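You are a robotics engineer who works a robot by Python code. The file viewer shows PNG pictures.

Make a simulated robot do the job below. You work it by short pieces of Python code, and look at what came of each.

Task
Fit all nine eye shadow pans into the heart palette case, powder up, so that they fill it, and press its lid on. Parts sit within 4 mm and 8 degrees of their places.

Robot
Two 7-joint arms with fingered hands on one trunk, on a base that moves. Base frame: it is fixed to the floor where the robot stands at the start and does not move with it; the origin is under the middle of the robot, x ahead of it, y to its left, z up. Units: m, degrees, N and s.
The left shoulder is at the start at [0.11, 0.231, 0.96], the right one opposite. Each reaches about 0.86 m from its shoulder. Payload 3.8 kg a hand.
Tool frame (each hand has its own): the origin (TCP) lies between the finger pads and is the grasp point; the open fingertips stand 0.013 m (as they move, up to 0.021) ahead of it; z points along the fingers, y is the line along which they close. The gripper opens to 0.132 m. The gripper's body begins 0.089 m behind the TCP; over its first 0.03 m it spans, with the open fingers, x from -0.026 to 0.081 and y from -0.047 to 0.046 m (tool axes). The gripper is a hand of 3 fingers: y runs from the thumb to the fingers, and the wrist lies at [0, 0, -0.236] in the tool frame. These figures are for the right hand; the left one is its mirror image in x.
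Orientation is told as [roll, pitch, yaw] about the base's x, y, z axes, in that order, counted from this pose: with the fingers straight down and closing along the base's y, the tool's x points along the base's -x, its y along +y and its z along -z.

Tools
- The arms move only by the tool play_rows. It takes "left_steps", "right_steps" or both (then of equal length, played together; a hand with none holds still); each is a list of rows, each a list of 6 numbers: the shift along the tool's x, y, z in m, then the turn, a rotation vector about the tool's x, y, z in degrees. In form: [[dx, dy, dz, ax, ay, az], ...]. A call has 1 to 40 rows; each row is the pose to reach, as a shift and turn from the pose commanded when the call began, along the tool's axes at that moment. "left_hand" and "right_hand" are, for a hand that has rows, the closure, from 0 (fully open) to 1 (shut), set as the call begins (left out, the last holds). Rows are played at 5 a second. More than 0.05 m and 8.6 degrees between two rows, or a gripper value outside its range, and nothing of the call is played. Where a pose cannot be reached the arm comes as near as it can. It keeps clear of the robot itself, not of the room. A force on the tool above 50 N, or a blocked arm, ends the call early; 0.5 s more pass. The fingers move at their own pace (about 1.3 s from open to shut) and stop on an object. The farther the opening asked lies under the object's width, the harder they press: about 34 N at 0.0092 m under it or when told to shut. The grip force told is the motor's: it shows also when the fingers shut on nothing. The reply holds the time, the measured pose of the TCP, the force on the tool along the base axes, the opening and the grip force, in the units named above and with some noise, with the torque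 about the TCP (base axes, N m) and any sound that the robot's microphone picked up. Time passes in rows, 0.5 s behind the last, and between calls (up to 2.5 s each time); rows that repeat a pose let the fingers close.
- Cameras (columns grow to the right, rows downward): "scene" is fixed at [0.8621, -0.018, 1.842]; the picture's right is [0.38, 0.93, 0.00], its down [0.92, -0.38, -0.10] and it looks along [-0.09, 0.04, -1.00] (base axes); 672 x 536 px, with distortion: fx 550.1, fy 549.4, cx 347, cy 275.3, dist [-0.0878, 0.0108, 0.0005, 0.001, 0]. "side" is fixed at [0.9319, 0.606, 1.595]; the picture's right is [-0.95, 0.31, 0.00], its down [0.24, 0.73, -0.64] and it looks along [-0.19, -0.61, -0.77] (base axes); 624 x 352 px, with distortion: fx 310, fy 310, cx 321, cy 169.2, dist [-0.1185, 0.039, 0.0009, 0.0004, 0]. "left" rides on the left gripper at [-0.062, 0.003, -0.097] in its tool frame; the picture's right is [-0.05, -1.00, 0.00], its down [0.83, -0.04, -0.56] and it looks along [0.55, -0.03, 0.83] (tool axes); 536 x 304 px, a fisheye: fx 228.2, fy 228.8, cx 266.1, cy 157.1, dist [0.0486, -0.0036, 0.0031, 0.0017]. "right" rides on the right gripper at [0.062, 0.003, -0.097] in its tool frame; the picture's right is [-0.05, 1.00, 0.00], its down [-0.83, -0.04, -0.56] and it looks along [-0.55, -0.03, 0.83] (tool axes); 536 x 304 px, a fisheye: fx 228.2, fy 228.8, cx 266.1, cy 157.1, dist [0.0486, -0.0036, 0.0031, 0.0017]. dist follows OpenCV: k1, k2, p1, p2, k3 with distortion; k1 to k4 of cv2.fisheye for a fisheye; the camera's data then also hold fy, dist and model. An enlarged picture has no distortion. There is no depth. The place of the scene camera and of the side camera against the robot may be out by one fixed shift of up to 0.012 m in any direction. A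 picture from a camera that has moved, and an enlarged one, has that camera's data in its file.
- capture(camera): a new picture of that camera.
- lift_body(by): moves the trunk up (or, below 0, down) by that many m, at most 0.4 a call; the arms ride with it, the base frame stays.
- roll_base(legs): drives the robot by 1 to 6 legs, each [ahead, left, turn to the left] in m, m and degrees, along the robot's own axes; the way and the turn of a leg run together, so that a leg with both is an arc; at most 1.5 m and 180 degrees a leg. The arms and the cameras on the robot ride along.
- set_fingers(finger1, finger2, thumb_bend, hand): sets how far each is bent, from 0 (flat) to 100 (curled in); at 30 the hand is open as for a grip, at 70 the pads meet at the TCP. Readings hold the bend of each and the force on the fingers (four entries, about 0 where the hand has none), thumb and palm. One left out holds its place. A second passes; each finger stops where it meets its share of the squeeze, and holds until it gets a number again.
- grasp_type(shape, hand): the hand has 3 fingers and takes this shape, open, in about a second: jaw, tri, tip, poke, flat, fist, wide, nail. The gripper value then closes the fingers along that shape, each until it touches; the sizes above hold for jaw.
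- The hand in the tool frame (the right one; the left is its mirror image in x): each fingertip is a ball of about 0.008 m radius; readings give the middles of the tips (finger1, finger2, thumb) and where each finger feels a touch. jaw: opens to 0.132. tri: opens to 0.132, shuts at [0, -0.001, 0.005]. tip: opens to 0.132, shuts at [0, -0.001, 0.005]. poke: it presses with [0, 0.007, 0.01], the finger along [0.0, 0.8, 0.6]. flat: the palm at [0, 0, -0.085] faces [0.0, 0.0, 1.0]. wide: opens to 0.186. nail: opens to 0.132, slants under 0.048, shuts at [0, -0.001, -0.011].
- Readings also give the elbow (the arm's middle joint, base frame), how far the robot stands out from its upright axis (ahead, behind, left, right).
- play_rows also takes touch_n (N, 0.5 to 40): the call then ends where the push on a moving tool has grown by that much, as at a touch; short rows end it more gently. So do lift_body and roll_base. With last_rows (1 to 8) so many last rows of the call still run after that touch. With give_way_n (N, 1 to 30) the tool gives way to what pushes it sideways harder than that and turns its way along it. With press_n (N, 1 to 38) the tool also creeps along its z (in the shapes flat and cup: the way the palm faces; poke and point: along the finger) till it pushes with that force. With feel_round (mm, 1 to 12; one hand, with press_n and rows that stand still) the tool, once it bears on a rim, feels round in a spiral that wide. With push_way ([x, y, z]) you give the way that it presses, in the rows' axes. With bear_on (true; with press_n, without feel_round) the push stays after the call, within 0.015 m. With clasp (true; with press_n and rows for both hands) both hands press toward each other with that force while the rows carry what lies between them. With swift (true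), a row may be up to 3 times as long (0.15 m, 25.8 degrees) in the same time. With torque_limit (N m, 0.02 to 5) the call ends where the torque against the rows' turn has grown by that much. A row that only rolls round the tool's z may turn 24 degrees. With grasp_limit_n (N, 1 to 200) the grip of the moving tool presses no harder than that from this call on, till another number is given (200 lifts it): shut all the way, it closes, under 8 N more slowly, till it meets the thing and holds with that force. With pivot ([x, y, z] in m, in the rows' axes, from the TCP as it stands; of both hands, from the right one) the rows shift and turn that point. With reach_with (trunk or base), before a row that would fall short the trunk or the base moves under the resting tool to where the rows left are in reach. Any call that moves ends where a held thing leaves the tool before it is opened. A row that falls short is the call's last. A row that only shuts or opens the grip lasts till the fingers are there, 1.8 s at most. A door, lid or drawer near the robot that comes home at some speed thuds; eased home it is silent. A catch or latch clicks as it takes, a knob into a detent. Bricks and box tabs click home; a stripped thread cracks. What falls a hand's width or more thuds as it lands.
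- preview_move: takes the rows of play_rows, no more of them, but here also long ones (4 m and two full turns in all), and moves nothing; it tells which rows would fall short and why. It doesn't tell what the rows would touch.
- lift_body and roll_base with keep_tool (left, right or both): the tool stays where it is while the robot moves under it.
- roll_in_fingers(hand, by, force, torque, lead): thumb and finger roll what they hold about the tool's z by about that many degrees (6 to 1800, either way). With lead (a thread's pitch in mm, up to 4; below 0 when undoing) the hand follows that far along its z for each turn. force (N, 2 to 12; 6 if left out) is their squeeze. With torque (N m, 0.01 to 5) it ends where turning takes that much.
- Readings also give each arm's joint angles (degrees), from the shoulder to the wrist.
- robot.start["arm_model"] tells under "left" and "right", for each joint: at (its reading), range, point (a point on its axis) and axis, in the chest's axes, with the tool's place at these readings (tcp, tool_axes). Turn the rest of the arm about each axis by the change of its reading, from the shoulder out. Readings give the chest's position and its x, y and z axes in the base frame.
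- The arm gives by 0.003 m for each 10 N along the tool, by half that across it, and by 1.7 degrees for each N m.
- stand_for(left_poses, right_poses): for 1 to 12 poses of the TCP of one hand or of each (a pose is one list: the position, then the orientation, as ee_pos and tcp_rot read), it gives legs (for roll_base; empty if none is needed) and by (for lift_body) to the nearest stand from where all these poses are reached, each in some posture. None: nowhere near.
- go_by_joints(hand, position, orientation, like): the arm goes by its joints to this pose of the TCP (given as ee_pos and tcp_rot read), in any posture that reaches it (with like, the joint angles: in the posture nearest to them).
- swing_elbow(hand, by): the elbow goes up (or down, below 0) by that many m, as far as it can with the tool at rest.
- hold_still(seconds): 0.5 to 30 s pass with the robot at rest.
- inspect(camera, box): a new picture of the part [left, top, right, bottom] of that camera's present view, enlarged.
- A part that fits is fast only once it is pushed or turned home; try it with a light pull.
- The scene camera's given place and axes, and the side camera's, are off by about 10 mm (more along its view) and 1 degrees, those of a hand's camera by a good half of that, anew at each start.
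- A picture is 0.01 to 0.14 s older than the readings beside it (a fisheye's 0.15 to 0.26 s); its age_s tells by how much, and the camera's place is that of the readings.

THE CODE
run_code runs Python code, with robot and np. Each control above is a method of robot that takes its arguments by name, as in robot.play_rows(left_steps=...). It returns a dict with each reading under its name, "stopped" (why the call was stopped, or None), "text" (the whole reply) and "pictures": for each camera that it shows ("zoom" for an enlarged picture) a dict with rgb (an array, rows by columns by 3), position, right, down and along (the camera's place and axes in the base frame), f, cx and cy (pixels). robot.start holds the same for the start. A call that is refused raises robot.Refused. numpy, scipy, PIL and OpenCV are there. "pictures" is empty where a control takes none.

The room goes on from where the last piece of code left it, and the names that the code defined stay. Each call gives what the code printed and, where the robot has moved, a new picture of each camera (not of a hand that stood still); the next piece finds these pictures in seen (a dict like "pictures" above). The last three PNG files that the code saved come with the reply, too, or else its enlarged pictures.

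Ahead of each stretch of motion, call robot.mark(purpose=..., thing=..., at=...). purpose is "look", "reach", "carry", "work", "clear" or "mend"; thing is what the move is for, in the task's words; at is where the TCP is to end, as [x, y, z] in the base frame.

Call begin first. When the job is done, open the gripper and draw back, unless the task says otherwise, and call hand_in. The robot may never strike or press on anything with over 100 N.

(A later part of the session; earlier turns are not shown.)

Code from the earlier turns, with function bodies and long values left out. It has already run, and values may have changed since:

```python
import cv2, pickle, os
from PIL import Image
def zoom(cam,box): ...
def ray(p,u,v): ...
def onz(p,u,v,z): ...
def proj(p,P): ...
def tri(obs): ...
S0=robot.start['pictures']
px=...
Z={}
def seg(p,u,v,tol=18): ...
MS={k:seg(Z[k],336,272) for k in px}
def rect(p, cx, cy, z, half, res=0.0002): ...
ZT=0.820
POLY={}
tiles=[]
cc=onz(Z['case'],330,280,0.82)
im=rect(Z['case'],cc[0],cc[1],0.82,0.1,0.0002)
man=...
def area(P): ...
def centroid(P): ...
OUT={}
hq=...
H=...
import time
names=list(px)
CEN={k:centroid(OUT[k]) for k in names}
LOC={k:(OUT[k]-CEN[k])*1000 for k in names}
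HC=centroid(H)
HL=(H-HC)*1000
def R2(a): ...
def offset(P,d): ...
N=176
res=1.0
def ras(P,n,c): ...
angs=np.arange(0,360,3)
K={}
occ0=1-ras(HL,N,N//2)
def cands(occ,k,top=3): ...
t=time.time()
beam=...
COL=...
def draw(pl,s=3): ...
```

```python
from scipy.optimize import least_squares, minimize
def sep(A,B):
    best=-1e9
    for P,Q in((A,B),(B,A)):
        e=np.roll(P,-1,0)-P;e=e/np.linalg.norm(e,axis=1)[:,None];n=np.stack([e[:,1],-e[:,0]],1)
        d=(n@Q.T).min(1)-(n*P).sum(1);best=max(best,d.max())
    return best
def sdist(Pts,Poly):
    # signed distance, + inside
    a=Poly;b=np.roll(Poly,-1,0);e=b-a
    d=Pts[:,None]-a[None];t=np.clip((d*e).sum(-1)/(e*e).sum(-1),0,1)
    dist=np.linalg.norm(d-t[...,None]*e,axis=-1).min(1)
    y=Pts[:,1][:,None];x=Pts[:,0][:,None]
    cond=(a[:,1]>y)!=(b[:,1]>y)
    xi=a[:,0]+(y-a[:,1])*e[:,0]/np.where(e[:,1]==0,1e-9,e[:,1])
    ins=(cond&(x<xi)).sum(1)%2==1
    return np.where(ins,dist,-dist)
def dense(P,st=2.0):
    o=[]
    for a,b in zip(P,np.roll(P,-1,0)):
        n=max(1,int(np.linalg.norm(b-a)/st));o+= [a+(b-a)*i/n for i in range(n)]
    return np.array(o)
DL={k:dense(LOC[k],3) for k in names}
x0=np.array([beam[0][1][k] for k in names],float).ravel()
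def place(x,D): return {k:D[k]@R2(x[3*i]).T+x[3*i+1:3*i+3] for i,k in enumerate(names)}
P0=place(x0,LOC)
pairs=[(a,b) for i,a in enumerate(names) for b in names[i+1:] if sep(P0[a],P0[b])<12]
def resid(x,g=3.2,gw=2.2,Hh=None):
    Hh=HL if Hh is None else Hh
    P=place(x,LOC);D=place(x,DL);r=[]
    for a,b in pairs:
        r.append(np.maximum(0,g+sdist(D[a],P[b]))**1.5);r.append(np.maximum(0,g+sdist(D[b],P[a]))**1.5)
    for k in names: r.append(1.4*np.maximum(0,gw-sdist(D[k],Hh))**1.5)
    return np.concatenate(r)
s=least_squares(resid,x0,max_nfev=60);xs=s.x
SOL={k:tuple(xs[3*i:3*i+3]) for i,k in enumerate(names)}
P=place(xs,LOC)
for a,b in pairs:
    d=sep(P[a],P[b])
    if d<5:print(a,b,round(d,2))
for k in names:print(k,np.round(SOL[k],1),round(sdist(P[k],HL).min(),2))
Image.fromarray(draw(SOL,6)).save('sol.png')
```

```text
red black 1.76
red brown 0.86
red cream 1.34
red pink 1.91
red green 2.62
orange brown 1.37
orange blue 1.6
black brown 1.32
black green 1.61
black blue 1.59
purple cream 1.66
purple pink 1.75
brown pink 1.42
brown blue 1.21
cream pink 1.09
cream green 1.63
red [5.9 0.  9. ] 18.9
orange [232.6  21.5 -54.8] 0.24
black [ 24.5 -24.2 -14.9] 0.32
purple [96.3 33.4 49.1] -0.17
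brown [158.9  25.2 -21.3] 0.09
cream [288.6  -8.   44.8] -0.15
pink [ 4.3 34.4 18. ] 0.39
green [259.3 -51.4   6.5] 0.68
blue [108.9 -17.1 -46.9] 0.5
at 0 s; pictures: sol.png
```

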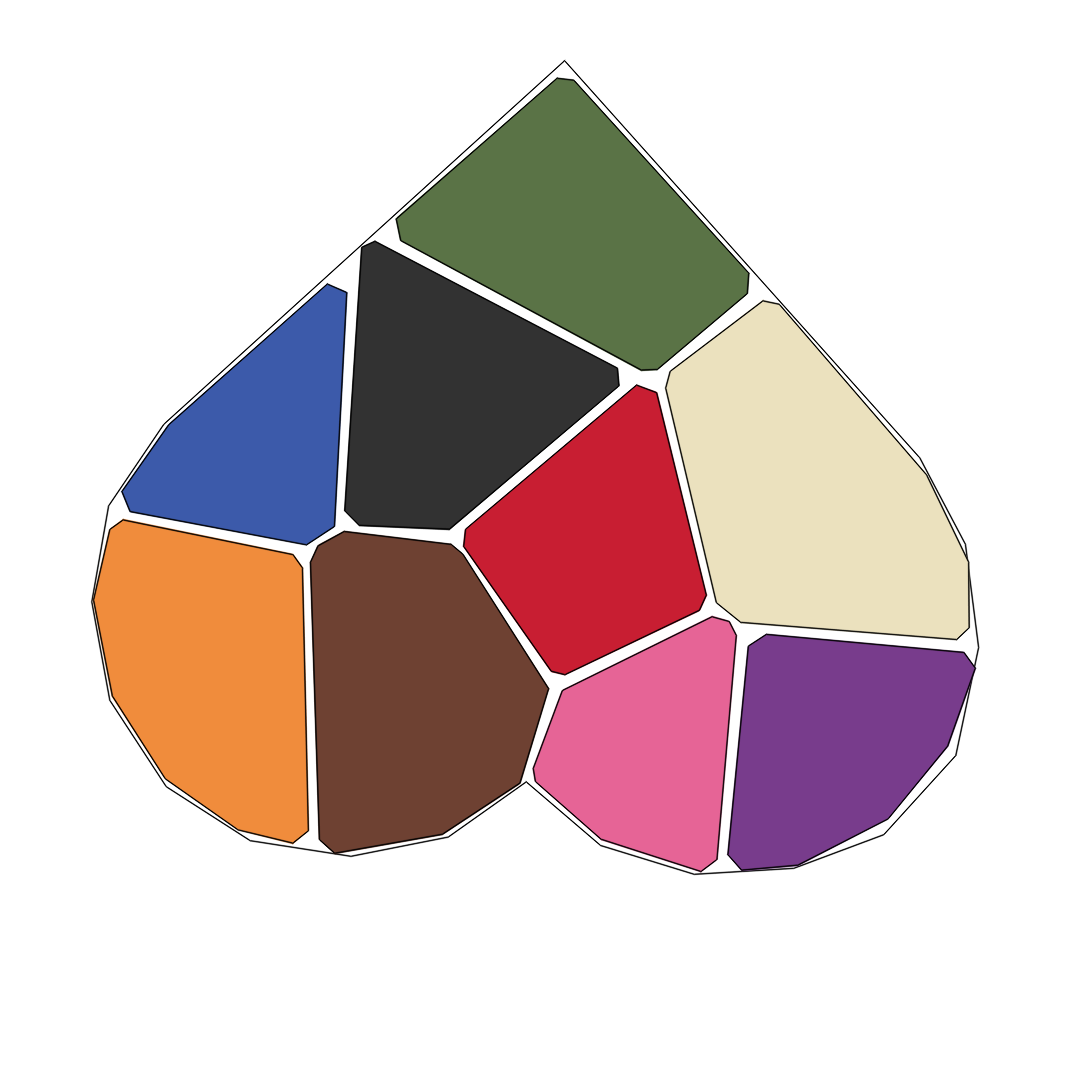

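```python
a=zoom('side',[360,0,624,352]);b=zoom('scene',[0,0,480,250]);c=zoom('right',[140,40,460,200])
Image.fromarray(a['rgb']).save('a.png');Image.fromarray(b['rgb']).save('b.png');Image.fromarray(c['rgb']).save('c.png')
for hand in('right','left'):
    poses=[[0.889,0.347,0.83,0,0,0],[1.0,-0.335,0.83,0,0,0],[0.703,0.18,0.83,0,0,0],[0.75,-0.02,0.83,0,0,0],[0.74,0.32,0.84,0,0,0]]
    try:
        r=robot.stand_for(**{hand+'_poses':poses});print(hand,r['text'])
    except Exception as e:print(e)
print(onz(S0['scene'],np.array([242,297]),np.array([146,122]),0.02))
```

```text
right legs: None
by: None
left legs: None
by: None
[[ 0.15130493 -0.11833434  0.02      ]
 [ 0.14368056  0.08802121  0.02      ]]
at 0 s; pictures: scene, side, a.png, b.png, c.png
```

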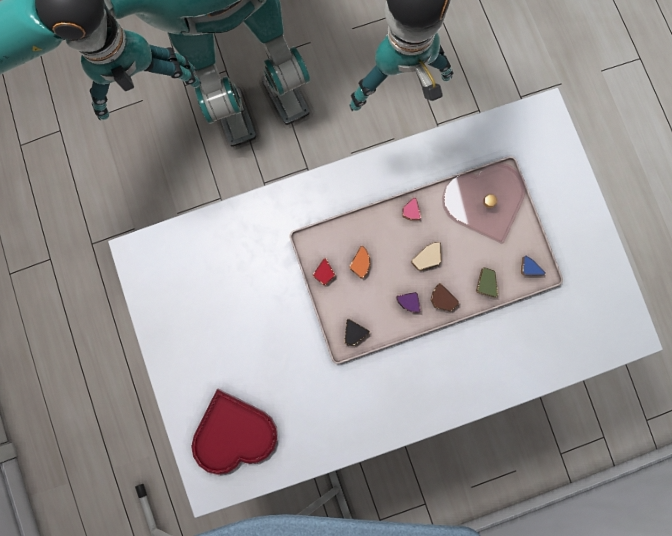

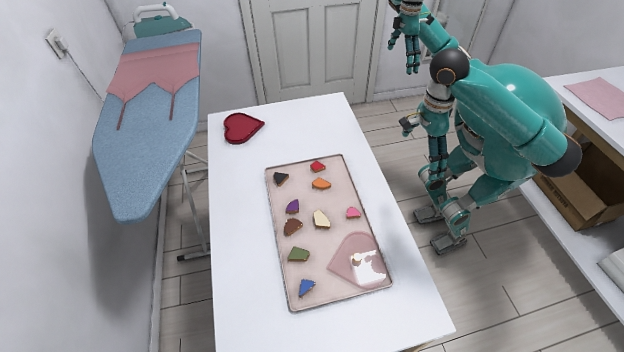

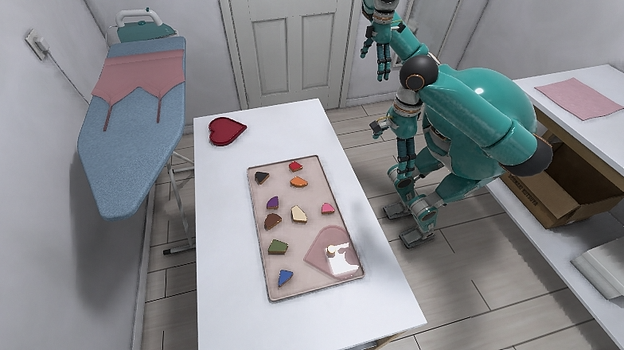

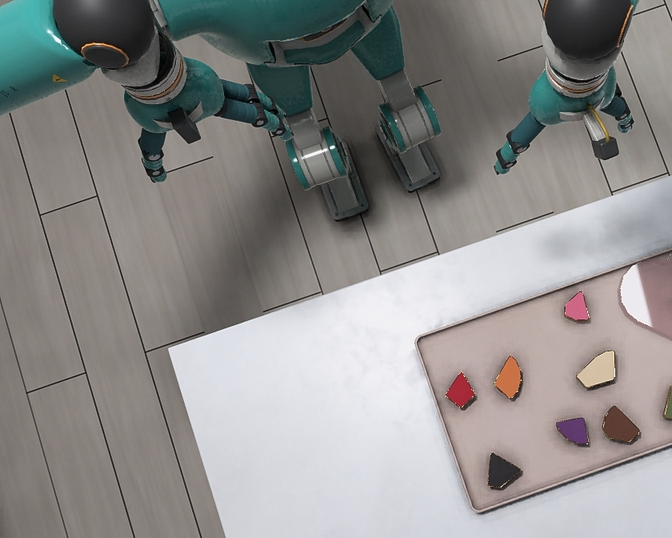

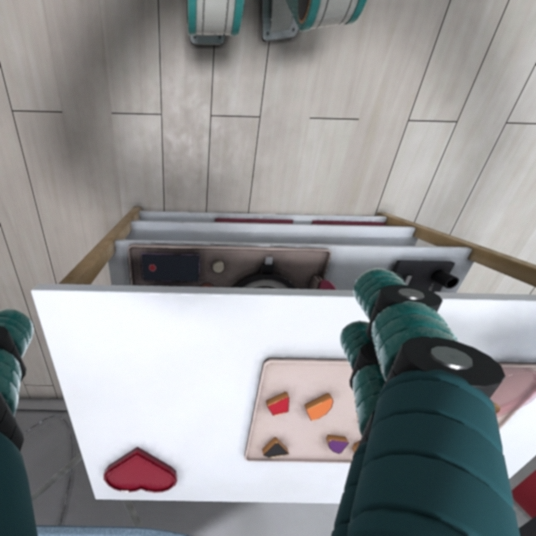

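```python
def sf(hand,poses):
    try:
        r=robot.stand_for(**{hand+'_poses':poses});return r['text'].replace('\n',' ')
    except Exception as e:return str(e)
case_far=[[1.0,-0.335,0.83,0,0,0],[1.0,-0.23,0.83,0,0,0]]
for hand in('right','left'):
    print(hand,'case',sf(hand,case_far))
    print(hand,'blue',sf(hand,[[0.889,0.347,0.83,0,0,0]]))
    for k in names:
        print(hand,'case+',k,sf(hand,case_far+[[*CEN[k],0.83,0,0,0]]))
```

```text
right case legs: [[0.225, -0.225, 0.0], [0.0, 0.0, 60.0]] by: 0.0
right blue legs: [[0.225, 0.375, 0.0], [0.0, 0.0, 30.0]] by: 0.0
right case+ red legs: [[0.225, -0.225, 0.0], [0.0, 0.0, 60.0]] by: 0.0
right case+ orange legs: [[0.225, -0.225, 0.0], [0.0, 0.0, 60.0]] by: 0.0
right case+ black legs: [[0.225, -0.225, 0.0], [0.0, 0.0, 60.0]] by: 0.0
right case+ purple legs: [[0.225, -0.15, 0.0], [0.0, 0.0, 60.0]] by: 0.0
right case+ brown legs: [[0.225, -0.075, 0.0], [0.0, 0.0, 60.0]] by: 0.1
right case+ cream legs: [[0.225, -0.15, 0.0], [0.0, 0.0, 60.0]] by: 0.0
right case+ pink legs: [[0.225, -0.225, 0.0], [0.0, 0.0, 60.0]] by: 0.0
right case+ green legs: [[0.225, -0.075, 0.0], [0.0, 0.0, 60.0]] by: 0.0
right case+ blue legs: None by: None
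left case legs: [[0.45, -0.675, 0.0]] by: 0.0
left blue legs: [[0.225, 0.15, 0.0], [0.0, 0.0, -30.0]] by: 0.0
left case+ red legs: [[0.45, -0.675, 0.0]] by: 0.0
left case+ orange legs: [[0.45, -0.675, 0.0]] by: 0.0
left case+ black legs: [[0.45, -0.675, 0.0]] by: 0.0
left case+ purple legs: [[0.225, -0.225, 0.0], [0.0, 0.0, -60.0]] by: 0.0
left case+ brown legs: [[0.225, -0.15, 0.0], [0.0, 0.0, -60.0]] by: 0.0
left case+ cream legs: [[0.225, -0.225, 0.0], [0.0, 0.0, -60.0]] by: 0.0
left case+ pink legs: [[0.225, -0.225, 0.0], [0.0, 0.0, -60.0]] by: 0.0
left case+ green legs: [[0.225, -0.15, 0.0], [0.0, 0.0, -60.0]] by: 0.0
left case+ blue legs: None by: None
at 0 s; pictures: scene, side
```

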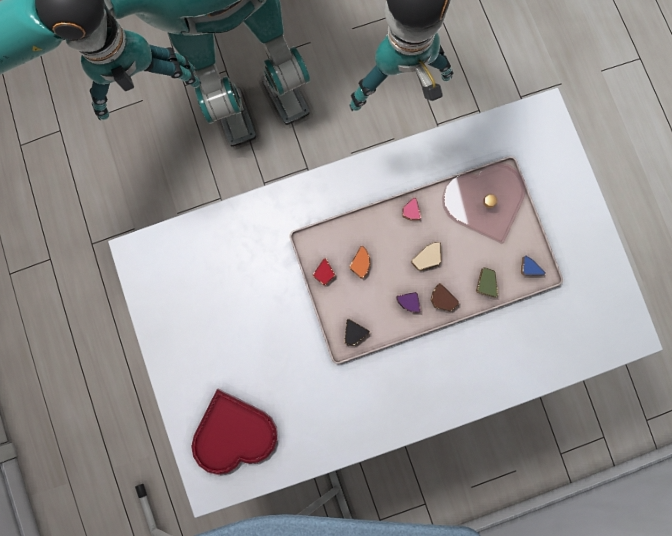

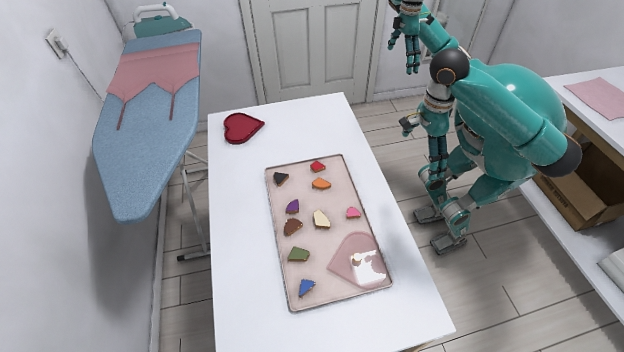

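```python
ZA=zoom('side',[400,40,600,260]);ZB=zoom('scene',[110,0,350,160]);ZC=zoom('left',[200,100,440,304])
def up(p,s=2): return cv2.resize(p['rgb'],None,fx=s,fy=s,interpolation=cv2.INTER_CUBIC)
Image.fromarray(up(ZA)).save('a.png');Image.fromarray(ZB['rgb']).save('b.png');Image.fromarray(ZC['rgb']).save('c.png')
```

```text
at 0 s; pictures: a.png, b.png, c.png
```

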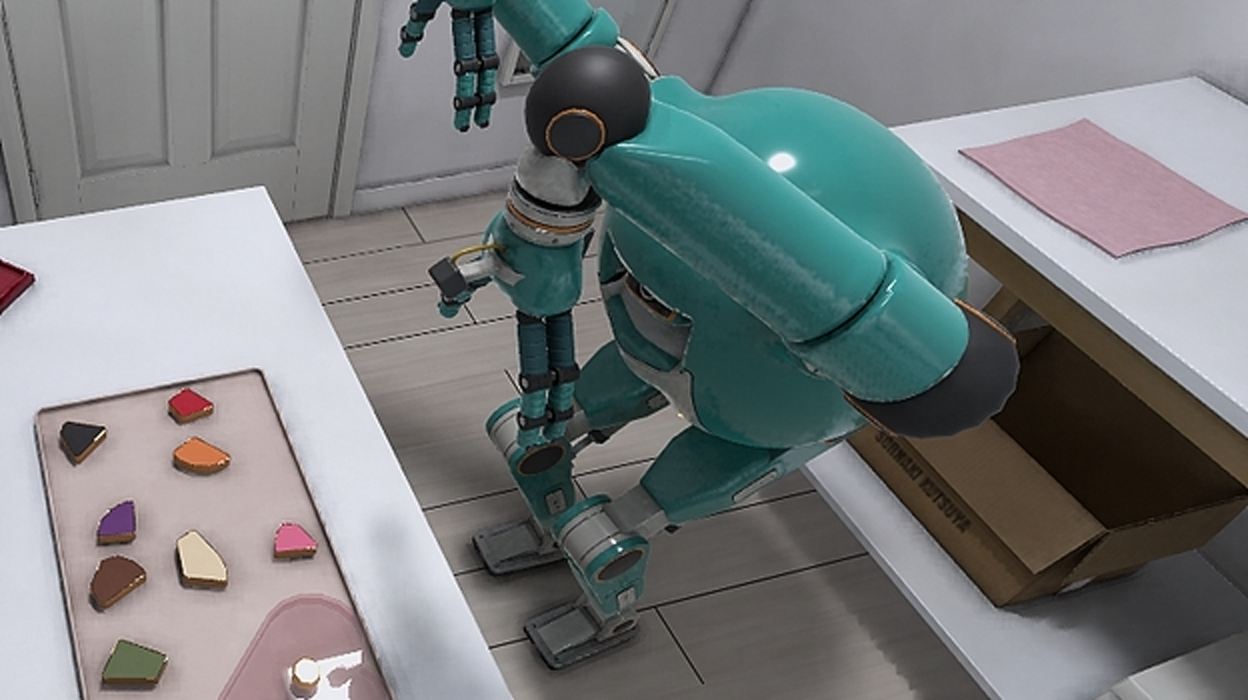

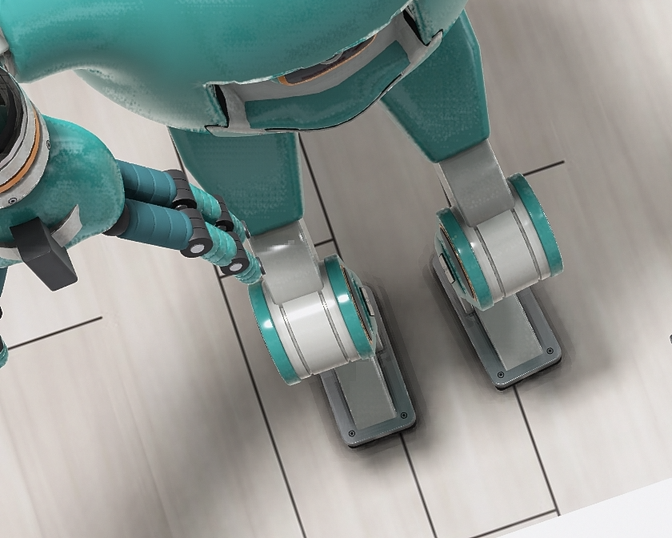

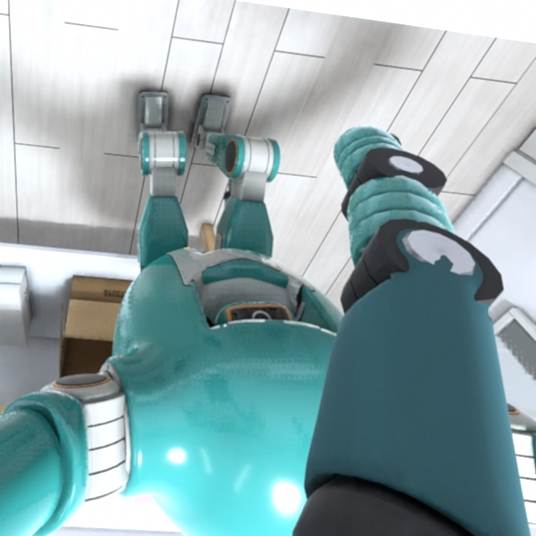

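```python
print('left knee',tri([(ZB,503,250),(ZC,163,150),(ZA,598/2,530/2)]))
print('right knee',tri([(ZB,312,330),(ZC,257,155)]))
print('chest cam',tri([(ZB,325,68),(ZC,262,316)]))
print('visor corner R',tri([(ZB,207,85),(ZC,298,322)]))
print('visor front',tri([(ZB,325,128),(ZC,240,252)]))
Lc=zoom('right',[150,0,400,110])
Image.fromarray(Lc['rgb']).save('a.png')
R0=S0['right']
# table legs at floor & shelf
print(onz(ZC,np.array([152,215]),np.array([92,95]),0.02))
c=zoom('right',[140,40,460,200])
print('leg feet',onz(c,np.array([137,385]),np.array([209,213]),0.0))
from scipy.spatial.transform import Rotation as Rot
AM=robot.start['arm_model']
def fk(hand,q):
    m=AM[hand];R=np.eye(3);t=np.zeros(3);pts=[]
    for i in range(7):
        p=np.array(m['point'][i]);ax=np.array(m['axis'][i]);ax/=np.linalg.norm(ax)
        pts.append(R@p+t)
        Ri=Rot.from_rotvec(ax*np.radians(q[i]-m['at'][i])).as_matrix()
        t=t+R@(p-Ri@p);R=R@Ri
    return R@np.array(m['tcp'])+t,R@np.array(m['tool_axes']).T,np.array(pts)
st=robot.start
CA=np.array(st['chest axes']).T;CP=np.array(st['chest position'])
p,R,pts=fk('right',st['right_joint angles']);print(CA@p+CP,(CA@R).round(3),(pts@CA.T+CP).round(3))
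```

```text
left knee (array([0.15706469, 0.09976241, 0.43982639]), [0.0174, 0.0082, 0.0116])
right knee (array([ 0.16235269, -0.10941575,  0.4347214 ]), [0.0138, 0.0138])
chest cam (array([0.18861843, 0.00353946, 0.85069572]), [0.0173, 0.0173])
visor corner R (array([ 0.13911936, -0.07608032,  0.81866922]), [0.0256, 0.0256])
visor front (array([ 0.13537573, -0.01584867,  0.69731738]), [0.0155, 0.0155])
[[ 0.10183759  0.10459397  0.02      ]
 [ 0.10180156 -0.09960977  0.02      ]]
leg feet [[ 0.53898786 -0.36583851  0.        ]
 [ 0.60343682  0.57413634  0.        ]]
[ 0.40962207 -0.15923572  1.07428379] [[-1.     0.001 -0.   ]
 [ 0.001  1.     0.001]
 [ 0.     0.001 -1.   ]] [[ 0.082 -0.175  0.933]
 [ 0.107 -0.232  0.962]
 [ 0.162 -0.289  1.019]
 [ 0.299 -0.396  1.165]
 [ 0.346 -0.331  1.224]
 [ 0.41  -0.159  1.311]
 [ 0.41  -0.159  1.256]]
at 0 s; pictures: a.png
```

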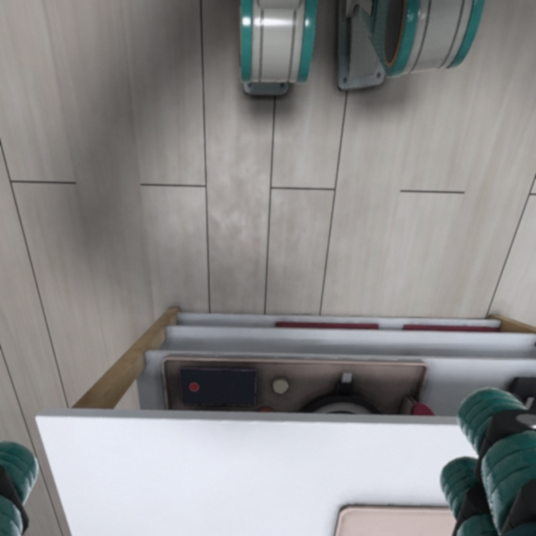

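```python
def Rz(a): return Rot.from_euler('z',a,degrees=True).as_matrix()
RD=np.diag([-1.,1,-1])
def toolR(rpy): return Rot.from_euler('xyz',rpy,degrees=True).as_matrix()@RD
CA0=CA.copy();CP0=CP.copy()
lim=np.array(AM['right']['range'])
def ik(p,R,CAx,CPx,q0,w=0.0005):
    def f(q):
        pp,RR,_=fk('right',q)
        return np.r_[(CAx@pp+CPx-p)*100,Rot.from_matrix(CAx@RR@R.T).as_rotvec()*10,w*(q-q0)]
    s=least_squares(f,np.clip(q0,lim[:,0]+2.1,lim[:,1]-2.1),bounds=(lim[:,0]+2,lim[:,1]-2),max_nfev=100)
    return s.x,np.linalg.norm(s.fun[:6])
TGT={k:HC+np.array(SOL[k][1:])/1000 for k in names}
print(HC,TGT)
for (bx,by,th) in [(0.26,0.06,40),(0.27,0.0,50),(0.28,-0.03,60),(0.29,-0.08,70)]:
    CAx=Rz(th)@CA0;CPx=Rz(th)@CP0+[bx,by,0]
    print('stand',bx,by,th,'shoulder',(Rz(th)@[0.107,-0.232,0.96]+[bx,by,0]).round(3))
    q=np.array(st['right_joint angles'])
    for nm,pt in [('pink',CEN['pink']),('blue',CEN['blue']),('green',CEN['green']),('red',CEN['red']),('Tgreen',TGT['green']),('Torange',TGT['orange']),('Tpurple',TGT['purple'])]:
        for z in(0.88,):
            q,e=ik(np.r_[pt,z],toolR([0,0,0]),CAx,CPx,q)
            print('  ',nm,z,q.round(0),round(e,3),(CAx@fk('right',q)[2][3]+CPx).round(2))
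```

```text
[ 0.96641187 -0.2885832 ] {'red': array([ 0.96643416, -0.27954276]), 'orange': array([ 0.98791052, -0.34341103]), 'black': array([ 0.94223919, -0.30351165]), 'purple': array([ 0.99982282, -0.23949839]), 'brown': array([ 0.99160476, -0.30992552]), 'cream': array([ 0.95842025, -0.24377033]), 'pink': array([ 1.00081361, -0.27055877]), 'green': array([ 0.91502107, -0.28208909]), 'blue': array([ 0.9492677 , -0.33549964])}
stand 0.26 0.06 40 shoulder [ 0.491 -0.049  0.96 ]
   pink 0.88 [157.  84. -94. 123. 120. -91.  20.] 0.0 [ 0.78 -0.11  1.1 ]
   blue 0.88 [145.  52. -98.  54. 114. -96. -18.] 0.0 [0.77 0.08 1.07]
   green 0.88 [147.  70. -98.  78. 113. -94. -13.] 0.0 [ 0.79 -0.02  1.08]
   red 0.88 [ 154.  124.  -87.  133.  118. -109.   -5.] 0.0 [ 0.7  -0.29  1.01]
   Tgreen 0.88 [ 140.  135.  -86.   82.   93. -113.  -74.] 0.0 [ 0.64 -0.33  1.  ]
   Torange 0.88 [ 137.  120.  -88.   44.   87. -109.  -97.] 0.0 [ 0.71 -0.28  1.02]
   Tpurple 0.88 [ 138.  118.  -89.   61.   94. -108.  -77.] 0.0 [ 0.72 -0.27  1.02]
stand 0.27 0.0 50 shoulder [ 0.517 -0.067  0.96 ]
   pink 0.88 [157.  88. -95. 124. 119. -92.  26.] 0.0 [ 0.81 -0.1   1.09]
   blue 0.88 [145.  59. -99.  56. 113. -96. -14.] 0.0 [0.79 0.07 1.07]
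   green 0.88 [148.  77. -99.  80. 112. -95.  -8.] 0.0 [ 0.82 -0.03  1.08]
   red 0.88 [ 155.  129.  -84.  137.  120. -112.    5.] 0.0 [ 0.75 -0.29  0.99]
   Tgreen 0.88 [ 127.  145.  -81.   85.  101. -113.  -69.] 0.956 [ 0.66 -0.35  1.02]
   Torange 0.88 [ 126.  137.  -83.   59.   95. -107.  -89.] 0.0 [ 0.7  -0.32  1.03]
   Tpurple 0.88 [ 127.  132.  -82.   72.   98. -107.  -71.] 0.0 [ 0.72 -0.31  1.03]
stand 0.28 -0.03 60 shoulder [ 0.534 -0.053  0.96 ]
   pink 0.88 [158.  98. -95. 128. 119. -96.  32.] 0.0 [ 0.84 -0.08  1.07]
   blue 0.88 [145.  73. -99.  65. 111. -97.  -8.] 0.0 [0.82 0.06 1.07]
   green 0.88 [148.  90. -99.  87. 109. -98.  -3.] 0.0 [ 0.84 -0.03  1.07]
   red 0.88 [ 145.  141.  -72.  140.  124. -113.    6.] 0.0 [ 0.76 -0.29  0.98]
   Tgreen 0.88 [ 102.  145.  -89.   65.  120. -113.  -84.] 4.124 [ 0.72 -0.28  1.08]
   Torange 0.88 [  66.  145. -106.   59.  162.  -81. -112.] 0.337 [ 0.72 -0.22  1.14]
   Tpurple 0.88 [ 134.  145.  -82.   76.   92. -113.  -70.] 0.073 [ 0.73 -0.3   1.  ]
stand 0.29 -0.08 70 shoulder [ 0.545 -0.059  0.96 ]
   pink 0.88 [158. 105. -95. 128. 118. -99.  37.] 0.0 [ 0.86 -0.07  1.05]
   blue 0.88 [ 145.   82. -100.   66.  108.  -98.   -6.] 0.0 [0.83 0.06 1.07]
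   green 0.88 [ 148.   99.  -98.   88.  107. -100.   -0.] 0.0 [ 0.85 -0.03  1.05]
   red 0.88 [ 136.  145.  -66.  141.  126. -113.   12.] 0.81 [ 0.78 -0.27  1.  ]
   Tgreen 0.88 [  62.  145. -113.   65.  162.  -98. -108.] 4.923 [ 0.76 -0.19  1.15]
   Torange 0.88 [  75.  145. -122.   51.  162.  -90. -114.] 1.622 [ 0.76 -0.22  1.13]
   Tpurple 0.88 [  62.  145. -102.   62.  162.  -88. -100.] 2.083 [ 0.76 -0.18  1.15]
at 0 s; pictures: none, as the robot has not moved
```

```python
def Ry(a): return Rot.from_euler('y',a,degrees=True).as_matrix()
def evalstand(bx,by,th,CAb,CPb,verbose=True,zs=(0.83,0.89)):
    CAx=Rz(th)@CAb;CPx=Rz(th)@CPb+[bx,by,0]
    print('stand',bx,by,th,'shoulder',(CAx@np.array(AM['right']['point'][1])+CPx).round(3))
    q=np.array([120,70,-85,90,110,-90,-20.])
    for nm,pt in [('blue',CEN['blue']),('pink',CEN['pink']),('red',CEN['red']),('Tgreen',TGT['green']),('Torange',TGT['orange']),('Tpurple',TGT['purple'])]:
        for z in zs:
            q,e=ik(np.r_[pt,z],toolR([0,0,0]),CAx,CPx,q)
            print('  ',nm,z,q.round(0),round(e,3),(CAx@fk('right',q)[2][3]+CPx).round(2))
for s_ in [(0.31,0.07,35),(0.30,0.03,45)]:
    evalstand(*s_,Ry(20),np.array([0.04,0,1.095]),zs=(0.87,))
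for s_ in [(0.36,0.09,30),(0.35,0.04,40)]:
    evalstand(*s_,Ry(8),np.array([0.01,0,1.17]),zs=(0.87,))
for h in (0.83,1.0,1.15,1.3):
  print(h,sf('right',[[0.55,-0.23,h,0,0,0]]))
r=robot.preview_move(right_steps=[[-0.3,0,0.2,0,0,0]]);print(r['text'])
```

```text
stand 0.31 0.07 35 shoulder [ 0.504 -0.076  1.123]
   blue 0.87 [113.  40. -90.  62. 104. -81. -11.] 0.0 [0.81 0.06 1.14]
   pink 0.87 [114.  66. -90. 130.  96. -75.  32.] 0.0 [ 0.83 -0.08  1.18]
   red 0.87 [ 155.  110. -145.  142.   93.  -74.   -1.] 0.364 [ 0.73 -0.3   1.19]
   Tgreen 0.87 [ 142.  136. -127.   97.   90.  -88.  -66.] 0.0 [ 0.63 -0.37  1.12]
   Torange 0.87 [ 146.  121. -143.   67.  103.  -80.  -85.] 0.0 [ 0.69 -0.34  1.15]
   Tpurple 0.87 [ 145.  113. -145.   79.  107.  -74.  -70.] 0.0 [ 0.72 -0.31  1.18]
stand 0.3 0.03 45 shoulder [ 0.517 -0.08   1.123]
   blue 0.87 [111.  50. -91.  64. 104. -81.  -8.] 0.0 [0.82 0.06 1.15]
   pink 0.87 [112.  75. -90. 131.  96. -75.  34.] 0.0 [ 0.84 -0.07  1.18]
   red 0.87 [ 160.  126. -145.  142.   91.  -87.    0.] 0.745 [ 0.74 -0.31  1.13]
   Tgreen 0.87 [ 125.  145. -116.  101.   94.  -84.  -65.] 0.0 [ 0.63 -0.38  1.13]
   Torange 0.87 [ 130.  134. -124.   72.   99.  -82.  -83.] 0.0 [ 0.69 -0.35  1.14]
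   Tpurple 0.87 [ 132.  127. -126.   83.  100.  -80.  -66.] 0.0 [ 0.72 -0.33  1.15]
stand 0.36 0.09 30 shoulder [ 0.509 -0.091  1.205]
   blue 0.87 [ 97.  25. -94.  57. 103. -74. -11.] 0.0 [0.81 0.07 1.18]
   pink 0.87 [ 95.  50. -94. 127.  83. -70.  37.] 0.0 [ 0.85 -0.06  1.21]
   red 0.87 [ 123.   82. -145.  142.   76.  -46.   16.] 0.133 [ 0.79 -0.23  1.32]
   Tgreen 0.87 [ 121.  117. -144.   99.  100.  -60.  -64.] 0.0 [ 0.67 -0.37  1.25]
   Torange 0.87 [ 103.  101. -140.   72.  128.  -55.  -90.] 0.0 [ 0.73 -0.32  1.26]
   Tpurple 0.87 [ 109.   95. -141.   82.  121.  -53.  -72.] 0.0 [ 0.76 -0.29  1.27]
stand 0.35 0.04 40 shoulder [ 0.528 -0.112  1.205]
   blue 0.87 [ 95.  32. -94.  55. 104. -74.  -9.] 0.0 [0.81 0.07 1.18]
   pink 0.87 [ 94.  55. -94. 125.  84. -70.  40.] 0.0 [ 0.86 -0.05  1.21]
   red 0.87 [ 123.   87. -145.  142.   79.  -48.   19.] 0.554 [ 0.82 -0.22  1.31]
   Tgreen 0.87 [ 113.  131. -134.  106.   94.  -64.  -58.] 0.0 [ 0.67 -0.4   1.24]
   Torange 0.87 [ 115.  118. -145.   80.  113.  -59.  -80.] 0.0 [ 0.73 -0.36  1.25]
   Tpurple 0.87 [ 115.  109. -145.   88.  111.  -55.  -63.] 0.0 [ 0.76 -0.33  1.27]
0.83 legs: [] by: 0.0
1.0 legs: [] by: 0.1
1.15 legs: [[0.075, 0.0, 0.0]] by: 0.2
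1.3 legs: [[0.15, 0.0, 0.0]] by: 0.2
every row is in reach
right fingertips at the last pose, as now bent (base frame): [[0.698, -0.084, 0.87], [0.722, -0.084, 0.87], [0.71, -0.233, 0.871]]
at 0 s; pictures: scene, side
```

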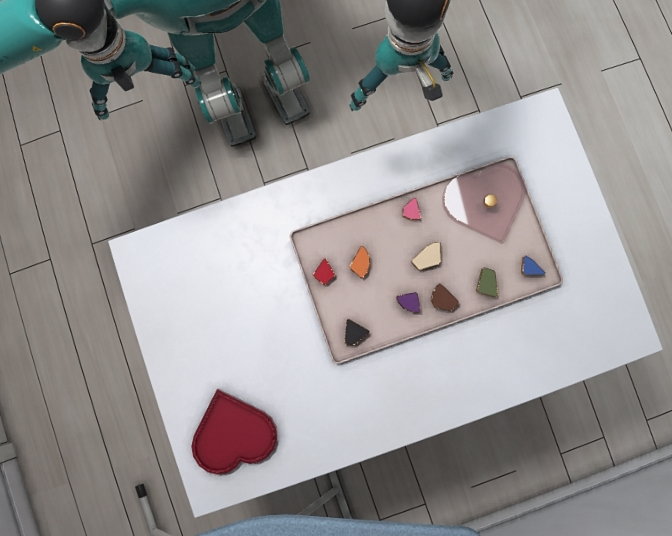

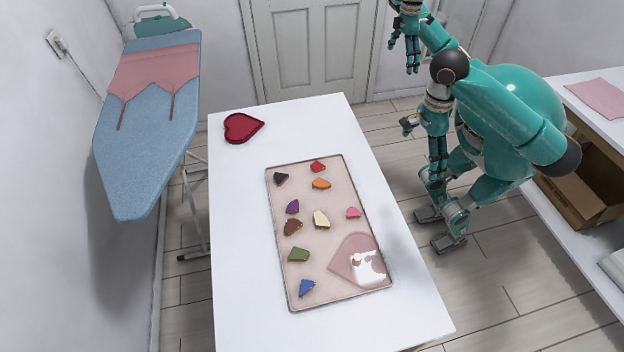

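```python
from scipy.optimize import linprog
def closest(p,Poly):
    a=Poly;e=np.roll(Poly,-1,0)-a
    t=np.clip(((p-a)*e).sum(1)/(e*e).sum(1),0,1);c=a+t[:,None]*e
    d=np.linalg.norm(p-c,axis=1);i=d.argmin();return c[i],d[i],i,t[i]
RB=8.0
def contact(Q,x,side):
    # ball along line X=x coming from side*inf ; Q in grasp frame (X lateral, Y closing)
    if x<Q[:,0].min()-1 or x>Q[:,0].max()+1:return None
    y=side*60.
    for _ in range(40):
        c,d,i,t=closest(np.array([x,y]),Q)
        if d-RB<0.01:break
        y-=side*(d-RB)
    n=(c-np.array([x,y]))/d
    return y,c,n
def grasp_eval(P,psi,s):
    Q=P@R2(psi)   # coordinates along (cos,sin),( -sin,cos)
    cs=[contact(Q,s-12,1),contact(Q,s+12,1),contact(Q,s,-1)]
    if any(c is None for c in cs):return None
    # forces: fy=-(.5+-d), thumb +1 ; unknown fx ; minimise the largest angle
    best=99
    c=[k[1] for k in cs];n=[k[2] for k in cs]
    f1=np.linspace(-.6,.6,49)[:,None];f2=np.linspace(-.6,.6,49)[None,:];f3=-f1-f2
    # torque balance gives the split w
    # sum (cx*fy-cy*fx)=0
    num=c[2][0]-c[1][0]-(c[0][1]*f1+c[1][1]*f2+c[2][1]*f3)
    w=num/(c[0][0]-c[1][0])
    ok=(w>0.4)&(w<0.6)
    ang=lambda fx,fy,nn:np.degrees(np.abs(np.arctan2(fx*nn[1]-fy*nn[0],fx*nn[0]+fy*nn[1])))
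    A=np.maximum(np.maximum(ang(f1+0*f2,-w,n[0]),ang(f2+0*f1,-(1-w),n[1])),ang(f3,1+0*w,n[2]))
    A=np.where(ok,A,90)
    sl=max(np.degrees(np.arccos(abs(k[1]))) for k in n)
    return A.min(),sl,[k[0] for k in cs]
GR={}
for k in names:
    res_=[]
    T={}
    for psi in range(-180,180,4):
        for s in np.arange(-10,10.1,1.0):
            g=grasp_eval(LOC[k],psi,s);T[psi,s]=g
    for (psi,s),g in T.items():
        if g is None or abs(s)>8.5:continue
        nb=[T.get((psi,s+d)) for d in(-1,1)]
        if any(n is None for n in nb):continue
        A=max([g[0]]+[n[0] for n in nb]);sl=max([g[1]]+[n[1] for n in nb])
        res_.append((A+0.45*sl+0.5*abs(s),psi,s,A,sl,g[2]))
    res_.sort(key=lambda z:z[0]);sel=[]
    for o in res_:
        if all(abs((o[1]-q[1]+180)%360-180)>20 for q in sel):sel.append(o)
        if len(sel)>=4:break
    GR[k]=sel
    print(k,round((SOL[k][0]+180)%360-180))
    for o in sel:print('   cost %.0f psi %d s %.0f fric %.0f slope %.0f'%o[:5],np.round(o[5],1))
def drawgr():
    rows=[]
    for k in names:
        row=[]
        for o in GR[k]:
            im=np.full((130,260,3),255,np.uint8) if 0 else np.full((200,200,3),255,np.uint8)
            f=lambda P:np.round((np.asarray(P)[...,::-1]*2+100)).astype(np.int32)
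            cv2.fillPoly(im,[f(LOC[k])],COL[k])
            for x,y,c in((o[2]-12,o[5][0],(0,160,160)),(o[2]+12,o[5][1],(0,160,160)),(o[2],o[5][2],(160,160,0))):
                cv2.circle(im,tuple(int(v) for v in f(R2(o[1])@[x,y])),16,c,2)
            cv2.putText(im,str(o[1]),(2,14),0,0.5,(0,0,0))
            row.append(im)
        rows.append(np.vstack(row))
    return np.hstack(rows)
Image.fromarray(drawgr()).save('a.png')
```

```text
red 6
   cost 12 psi 116 s 0 fric 8 slope 8 [ 21.8  25.3 -26.2]
   cost 12 psi 0 s -1 fric 8 slope 9 [ 22.3  25.6 -29.8]
   cost 13 psi -172 s -4 fric 2 slope 21 [ 22.1  28.6 -23.9]
   cost 13 psi -60 s 4 fric 6 slope 12 [ 27.6  23.5 -23.1]
orange -127
   cost 9 psi 136 s 0 fric 5 slope 7 [ 25.3  22.2 -25.1]
   cost 12 psi -52 s 7 fric 2 slope 14 [ 24.6  26.  -23.5]
   cost 19 psi 160 s 0 fric 5 slope 32 [ 29.1  20.2 -24.3]
   cost 21 psi -24 s 8 fric 9 slope 18 [ 24.1  20.  -29.4]
black 25
   cost 7 psi 156 s 2 fric 4 slope 4 [ 25.2  23.5 -36. ]
   cost 12 psi -84 s 0 fric 7 slope 11 [ 23.2  27.  -36.8]
   cost 13 psi 32 s -1 fric 8 slope 9 [ 23.7  26.2 -34.5]
   cost 16 psi 64 s -5 fric 2 slope 26 [ 32.5  24.3 -30.2]
purple 96
   cost 10 psi -148 s 0 fric 4 slope 12 [ 21.   21.7 -29.3]
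   cost 17 psi -124 s -7 fric 8 slope 12 [ 23.5  22.5 -28.1]
   cost 18 psi 76 s 1 fric 12 slope 12 [ 23.5  24.4 -26.8]
   cost 18 psi 48 s -2 fric 4 slope 30 [ 19.5  27.4 -23. ]
brown 159
   cost 12 psi 136 s 1 fric 4 slope 16 [ 29.3  29.9 -36.9]
   cost 12 psi 20 s 1 fric 8 slope 8 [ 23.8  25.  -30.7]
   cost 12 psi -60 s 0 fric 3 slope 21 [ 34.9  31.  -32.3]
   cost 17 psi -152 s 0 fric 5 slope 26 [ 24.6  27.  -24.4]
cream -71
   cost 12 psi 120 s 1 fric 8 slope 9 [ 26.5  23.2 -32. ]
   cost 15 psi -72 s 0 fric 4 slope 23 [ 30.   24.6 -24.8]
   cost 17 psi 96 s 0 fric 10 slope 16 [ 22.2  27.1 -27.8]
   cost 20 psi -96 s -1 fric 13 slope 13 [ 27.1  27.4 -27.8]
pink 4
   cost 13 psi -16 s 0 fric 9 slope 9 [ 19.7  22.5 -25.1]
   cost 14 psi 104 s 2 fric 9 slope 9 [ 21.6  25.  -30.5]
   cost 15 psi -124 s -1 fric 9 slope 12 [ 22.9  23.1 -32.8]
   cost 21 psi 128 s -5 fric 6 slope 27 [ 19.1  21.7 -29.5]
green -101
   cost 2 psi -128 s 0 fric 1 slope 1 [ 29.8  29.7 -33.9]
   cost 13 psi 164 s -4 fric 1 slope 21 [ 29.3  23.  -23.2]
   cost 15 psi -28 s 0 fric 10 slope 10 [ 21.5  25.9 -24.6]
   cost 21 psi -100 s 0 fric 6 slope 32 [ 36.6  27.3 -37.8]
blue 109
   cost 10 psi 16 s 1 fric 7 slope 7 [ 18.4  21.2 -27.3]
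   cost 16 psi 140 s -2 fric 10 slope 10 [ 21.9  26.3 -36. ]
   cost 22 psi -100 s 5 fric 14 slope 12 [ 23.3  18.2 -32. ]
   cost 23 psi 44 s -8 fric 10 slope 21 [ 24.1  19.5 -25.9]
at 0 s; pictures: a.png
```

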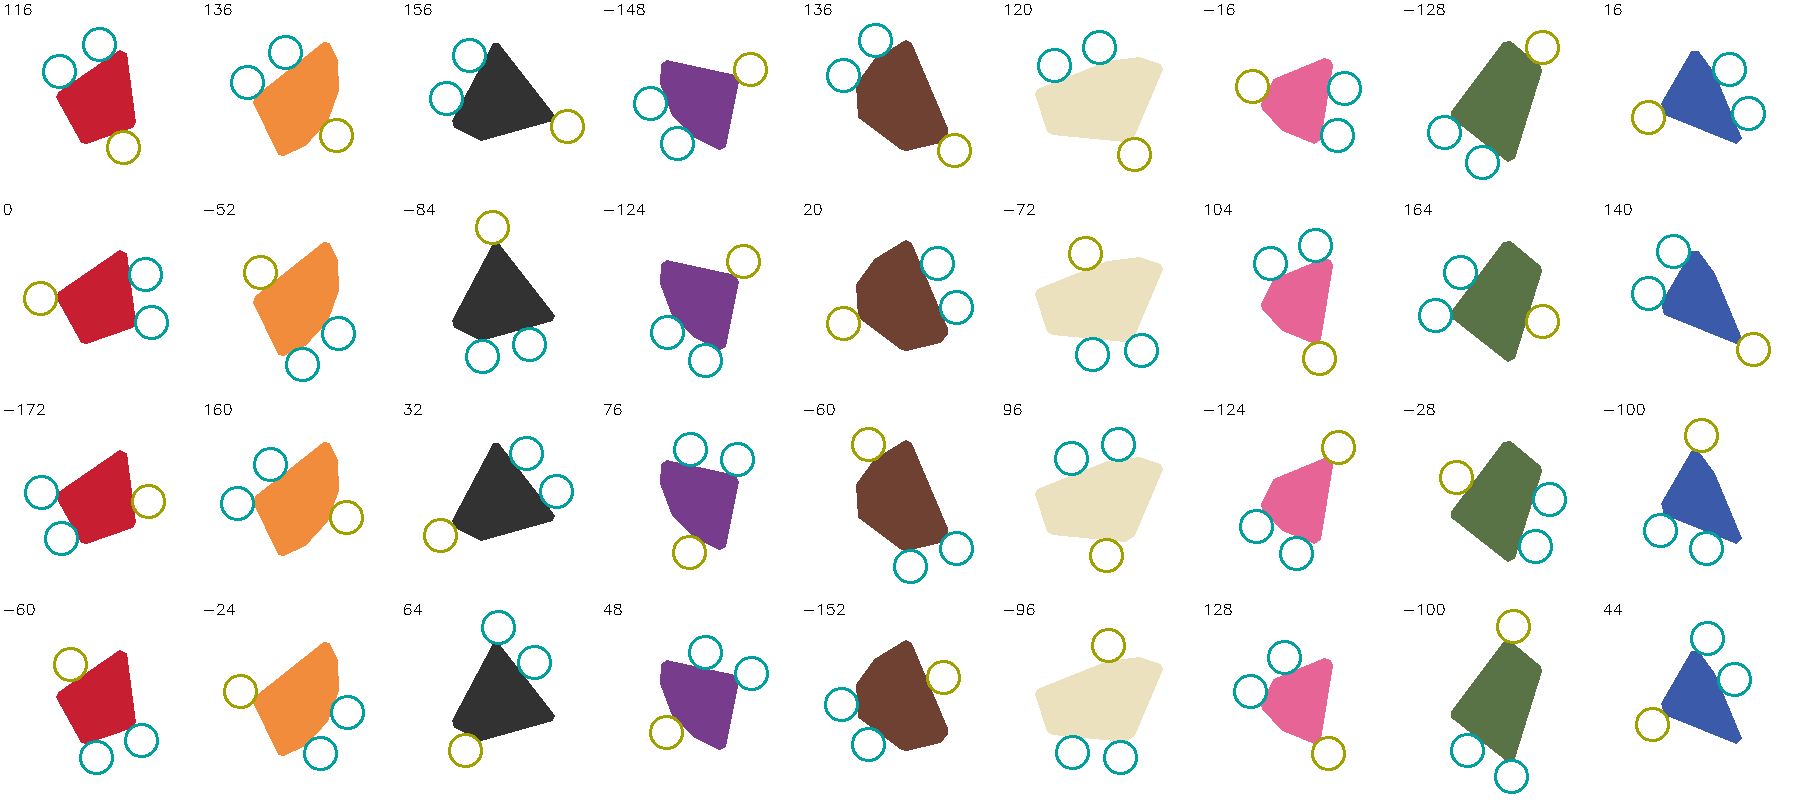

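```python
robot.mark(purpose='reach',thing='green eye shadow pan',at=st['right_ee_pos'])
r=robot.lift_body(by=0.13,keep_tool='both');print(r['text'])
ZB=zoom('scene',[110,0,350,160]);ZC=zoom('left',[200,100,440,304])
Image.fromarray(ZB['rgb']).save('b.png');Image.fromarray(ZC['rgb']).save('c.png')
```

```text
t: 2.9
left_ee_pos: [0.5437, 0.205, 1.044]
left_tcp_rot: [-0.1, 0.0, 0.0]
left_ft_force: [1.0, 0.7, -0.5]
left_wrist_torque: [0.03, 0.01, -0.01]
left_opening: 0.1318
left_gripper_force: 0.1
left_shape: jaw
left_bend: [30.0, 30.0, 30.0]
left_finger forces: [0.1, 0.1, 0.0, 0.0, 0.0, 0.0]
left_fingertips: [[-0.0124, 0.0745, 0.0052], [0.0118, 0.0742, 0.0051], [0.0, -0.075, 0.0038]]
left_joint angles: [142.1, 67.9, -92.8, 84.8, -63.8, 97.4, -43.5]
left_elbow: [0.3232, 0.4014, 1.231]
right_ee_pos: [0.4101, -0.1571, 1.0727]
right_tcp_rot: [0.1, -0.1, 0.0]
right_ft_force: [0.0, 0.6, -0.1]
right_wrist_torque: [0.02, 0.0, -0.02]
right_opening: 0.1317
right_gripper_force: 0.1
right_shape: jaw
right_bend: [30.0, 30.0, 30.0]
right_finger forces: [0.0, 0.0, 0.0, 0.1, 0.0, 0.0]
right_fingertips: [[0.0121, 0.0744, 0.0057], [-0.0122, 0.0737, 0.0043], [-0.0003, -0.0749, 0.0041]]
right_joint angles: [151.9, 74.4, -89.1, 110.8, 126.2, -96.6, -21.3]
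right_elbow: [0.2812, -0.4228, 1.2587]
trunk travel left (down, up): [-0.369, 0.112]
robot x, y, heading: [0.0002, -0.0008, -0.1]
stands out: [0.631, 0.28, 0.475, 0.49]
chest position: [0.0429, 0.0004, 1.0665]
chest axes: [[0.887, 0.0, -0.4618], [0.0, 1.0, 0.0], [0.4618, 0.0, 0.887]]
at 3 s; pictures: scene, side, b.png, c.png
```

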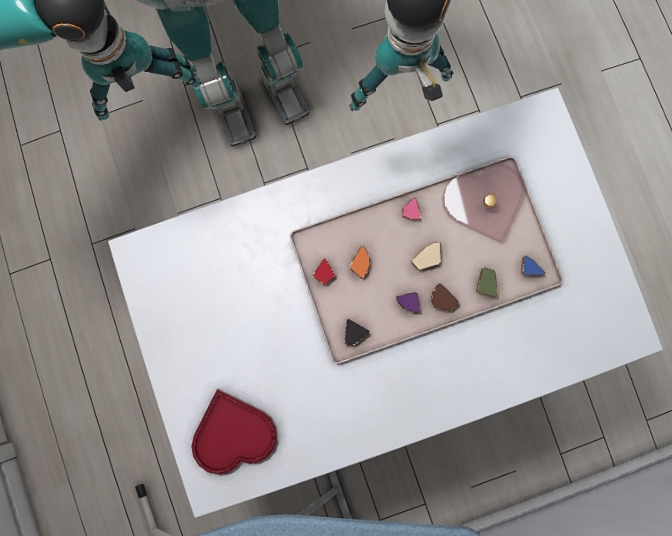

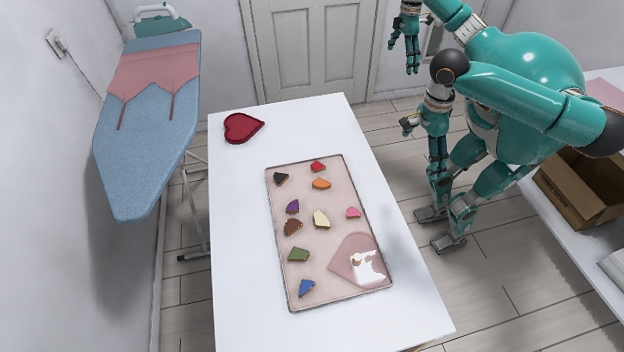

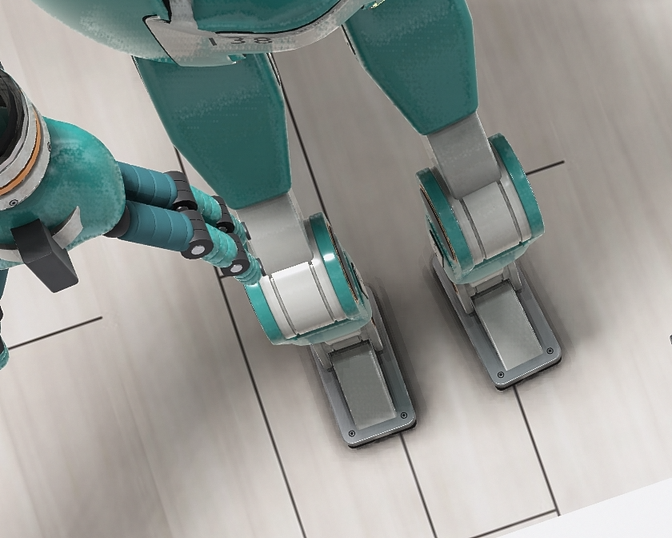

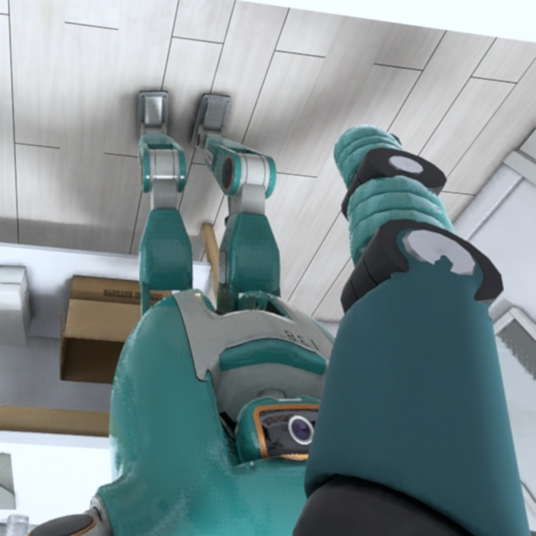

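```python
print('left knee',tri([(ZB,487,205),(ZC,163,172)]))
print('right knee',tri([(ZB,300,285),(ZC,253,175)]))
CAb=np.array(r['chest axes']).T;CPb=np.array(r['chest position'])
for s_ in [(0.295,0.075,35),(0.305,0.10,30)]:
    evalstand(*s_,CAb,CPb,zs=(0.83,0.89))
    for kn in ([0.205,-0.16],[0.205,0.16],[0.15,-0.14]):
        w=R2(s_[2])@kn+s_[:2];print('knee corner',w.round(3),'table edge',round(0.524+(w[1]+0.383)*0.054,3))
```

```text
left knee (array([0.13030804, 0.09863437, 0.47372298]), [0.0134, 0.0134])
right knee (array([ 0.13038474, -0.10044121,  0.46655826]), [0.015, 0.015])
stand 0.295 0.075 35 shoulder [ 0.494 -0.067  1.09 ]
   blue 0.83 [118.  42. -89.  61. 102. -82. -12.] 0.0 [0.8  0.06 1.1 ]
   blue 0.89 [123.  44. -88.  60. 104. -88. -13.] 0.0 [0.79 0.06 1.13]
   pink 0.83 [118.  70. -89. 130.  94. -76.  30.] 0.0 [ 0.82 -0.09  1.14]
   pink 0.89 [124.  73. -84. 129. 103. -81.  27.] 0.0 [ 0.81 -0.1   1.16]
   red 0.83 [ 157.  116. -139.  142.   89.  -77.   -3.] 0.002 [ 0.71 -0.31  1.13]
   red 0.89 [ 164.  119. -130.  141.   99.  -89.   -4.] 0.0 [ 0.7  -0.31  1.13]
   Tgreen 0.83 [ 150.  137. -127.   93.   88.  -88.  -69.] 0.0 [ 0.63 -0.36  1.08]
   Tgreen 0.89 [ 150.  136. -116.   93.   90.  -98.  -69.] 0.0 [ 0.63 -0.36  1.08]
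   Torange 0.83 [ 153.  120. -145.   61.  106.  -78.  -89.] 0.0 [ 0.69 -0.32  1.12]
   Torange 0.89 [ 153.  121. -131.   61.   98.  -90.  -88.] 0.0 [ 0.69 -0.32  1.12]
   Tpurple 0.83 [ 147.  113. -141.   74.  109.  -73.  -73.] 0.0 [ 0.72 -0.3   1.14]
   Tpurple 0.89 [ 151.  116. -132.   73.  102.  -86.  -72.] 0.0 [ 0.71 -0.3   1.14]
knee corner [0.555 0.062] table edge 0.548
knee corner [0.371 0.324] table edge 0.562
knee corner [0.498 0.046] table edge 0.547
stand 0.305 0.1 30 shoulder [ 0.491 -0.059  1.09 ]
   blue 0.83 [119.  39. -89.  62. 102. -82. -12.] 0.0 [0.8  0.06 1.1 ]
   blue 0.89 [124.  40. -87.  61. 104. -87. -13.] 0.0 [0.79 0.06 1.13]
   pink 0.83 [119.  67. -88. 131.  94. -76.  29.] 0.0 [ 0.82 -0.09  1.13]
   pink 0.89 [125.  70. -84. 130. 103. -81.  26.] 0.0 [ 0.81 -0.1   1.16]
   red 0.83 [ 68. 111. -47. 142.  96. -72.  -5.] 0.003 [ 0.7  -0.3   1.16]
   red 0.89 [ 75. 116. -42. 141. 108. -78.  -9.] 0.0 [ 0.68 -0.3   1.18]
   Tgreen 0.83 [ 69. 124. -76.  93. 120. -62. -77.] 0.0 [ 0.65 -0.32  1.2 ]
   Tgreen 0.89 [ 71. 128. -70.  91. 121. -71. -78.] 0.0 [ 0.63 -0.32  1.21]
   Torange 0.83 [ 69. 110. -73.  61. 122. -73. -93.] 0.0 [ 0.7  -0.3   1.14]
   Torange 0.89 [ 73. 113. -68.  59. 118. -82. -93.] 0.0 [ 0.69 -0.3   1.15]
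   Tpurple 0.83 [ 74. 107. -67.  74. 111. -75. -74.] 0.0 [ 0.71 -0.29  1.13]
   Tpurple 0.89 [ 79. 109. -62.  72. 109. -84. -74.] 0.0 [ 0.71 -0.3   1.15]
knee corner [0.563 0.064] table edge 0.548
knee corner [0.403 0.341] table edge 0.563
knee corner [0.505 0.054] table edge 0.548
at 3 s; pictures: none, as the robot has not moved
```

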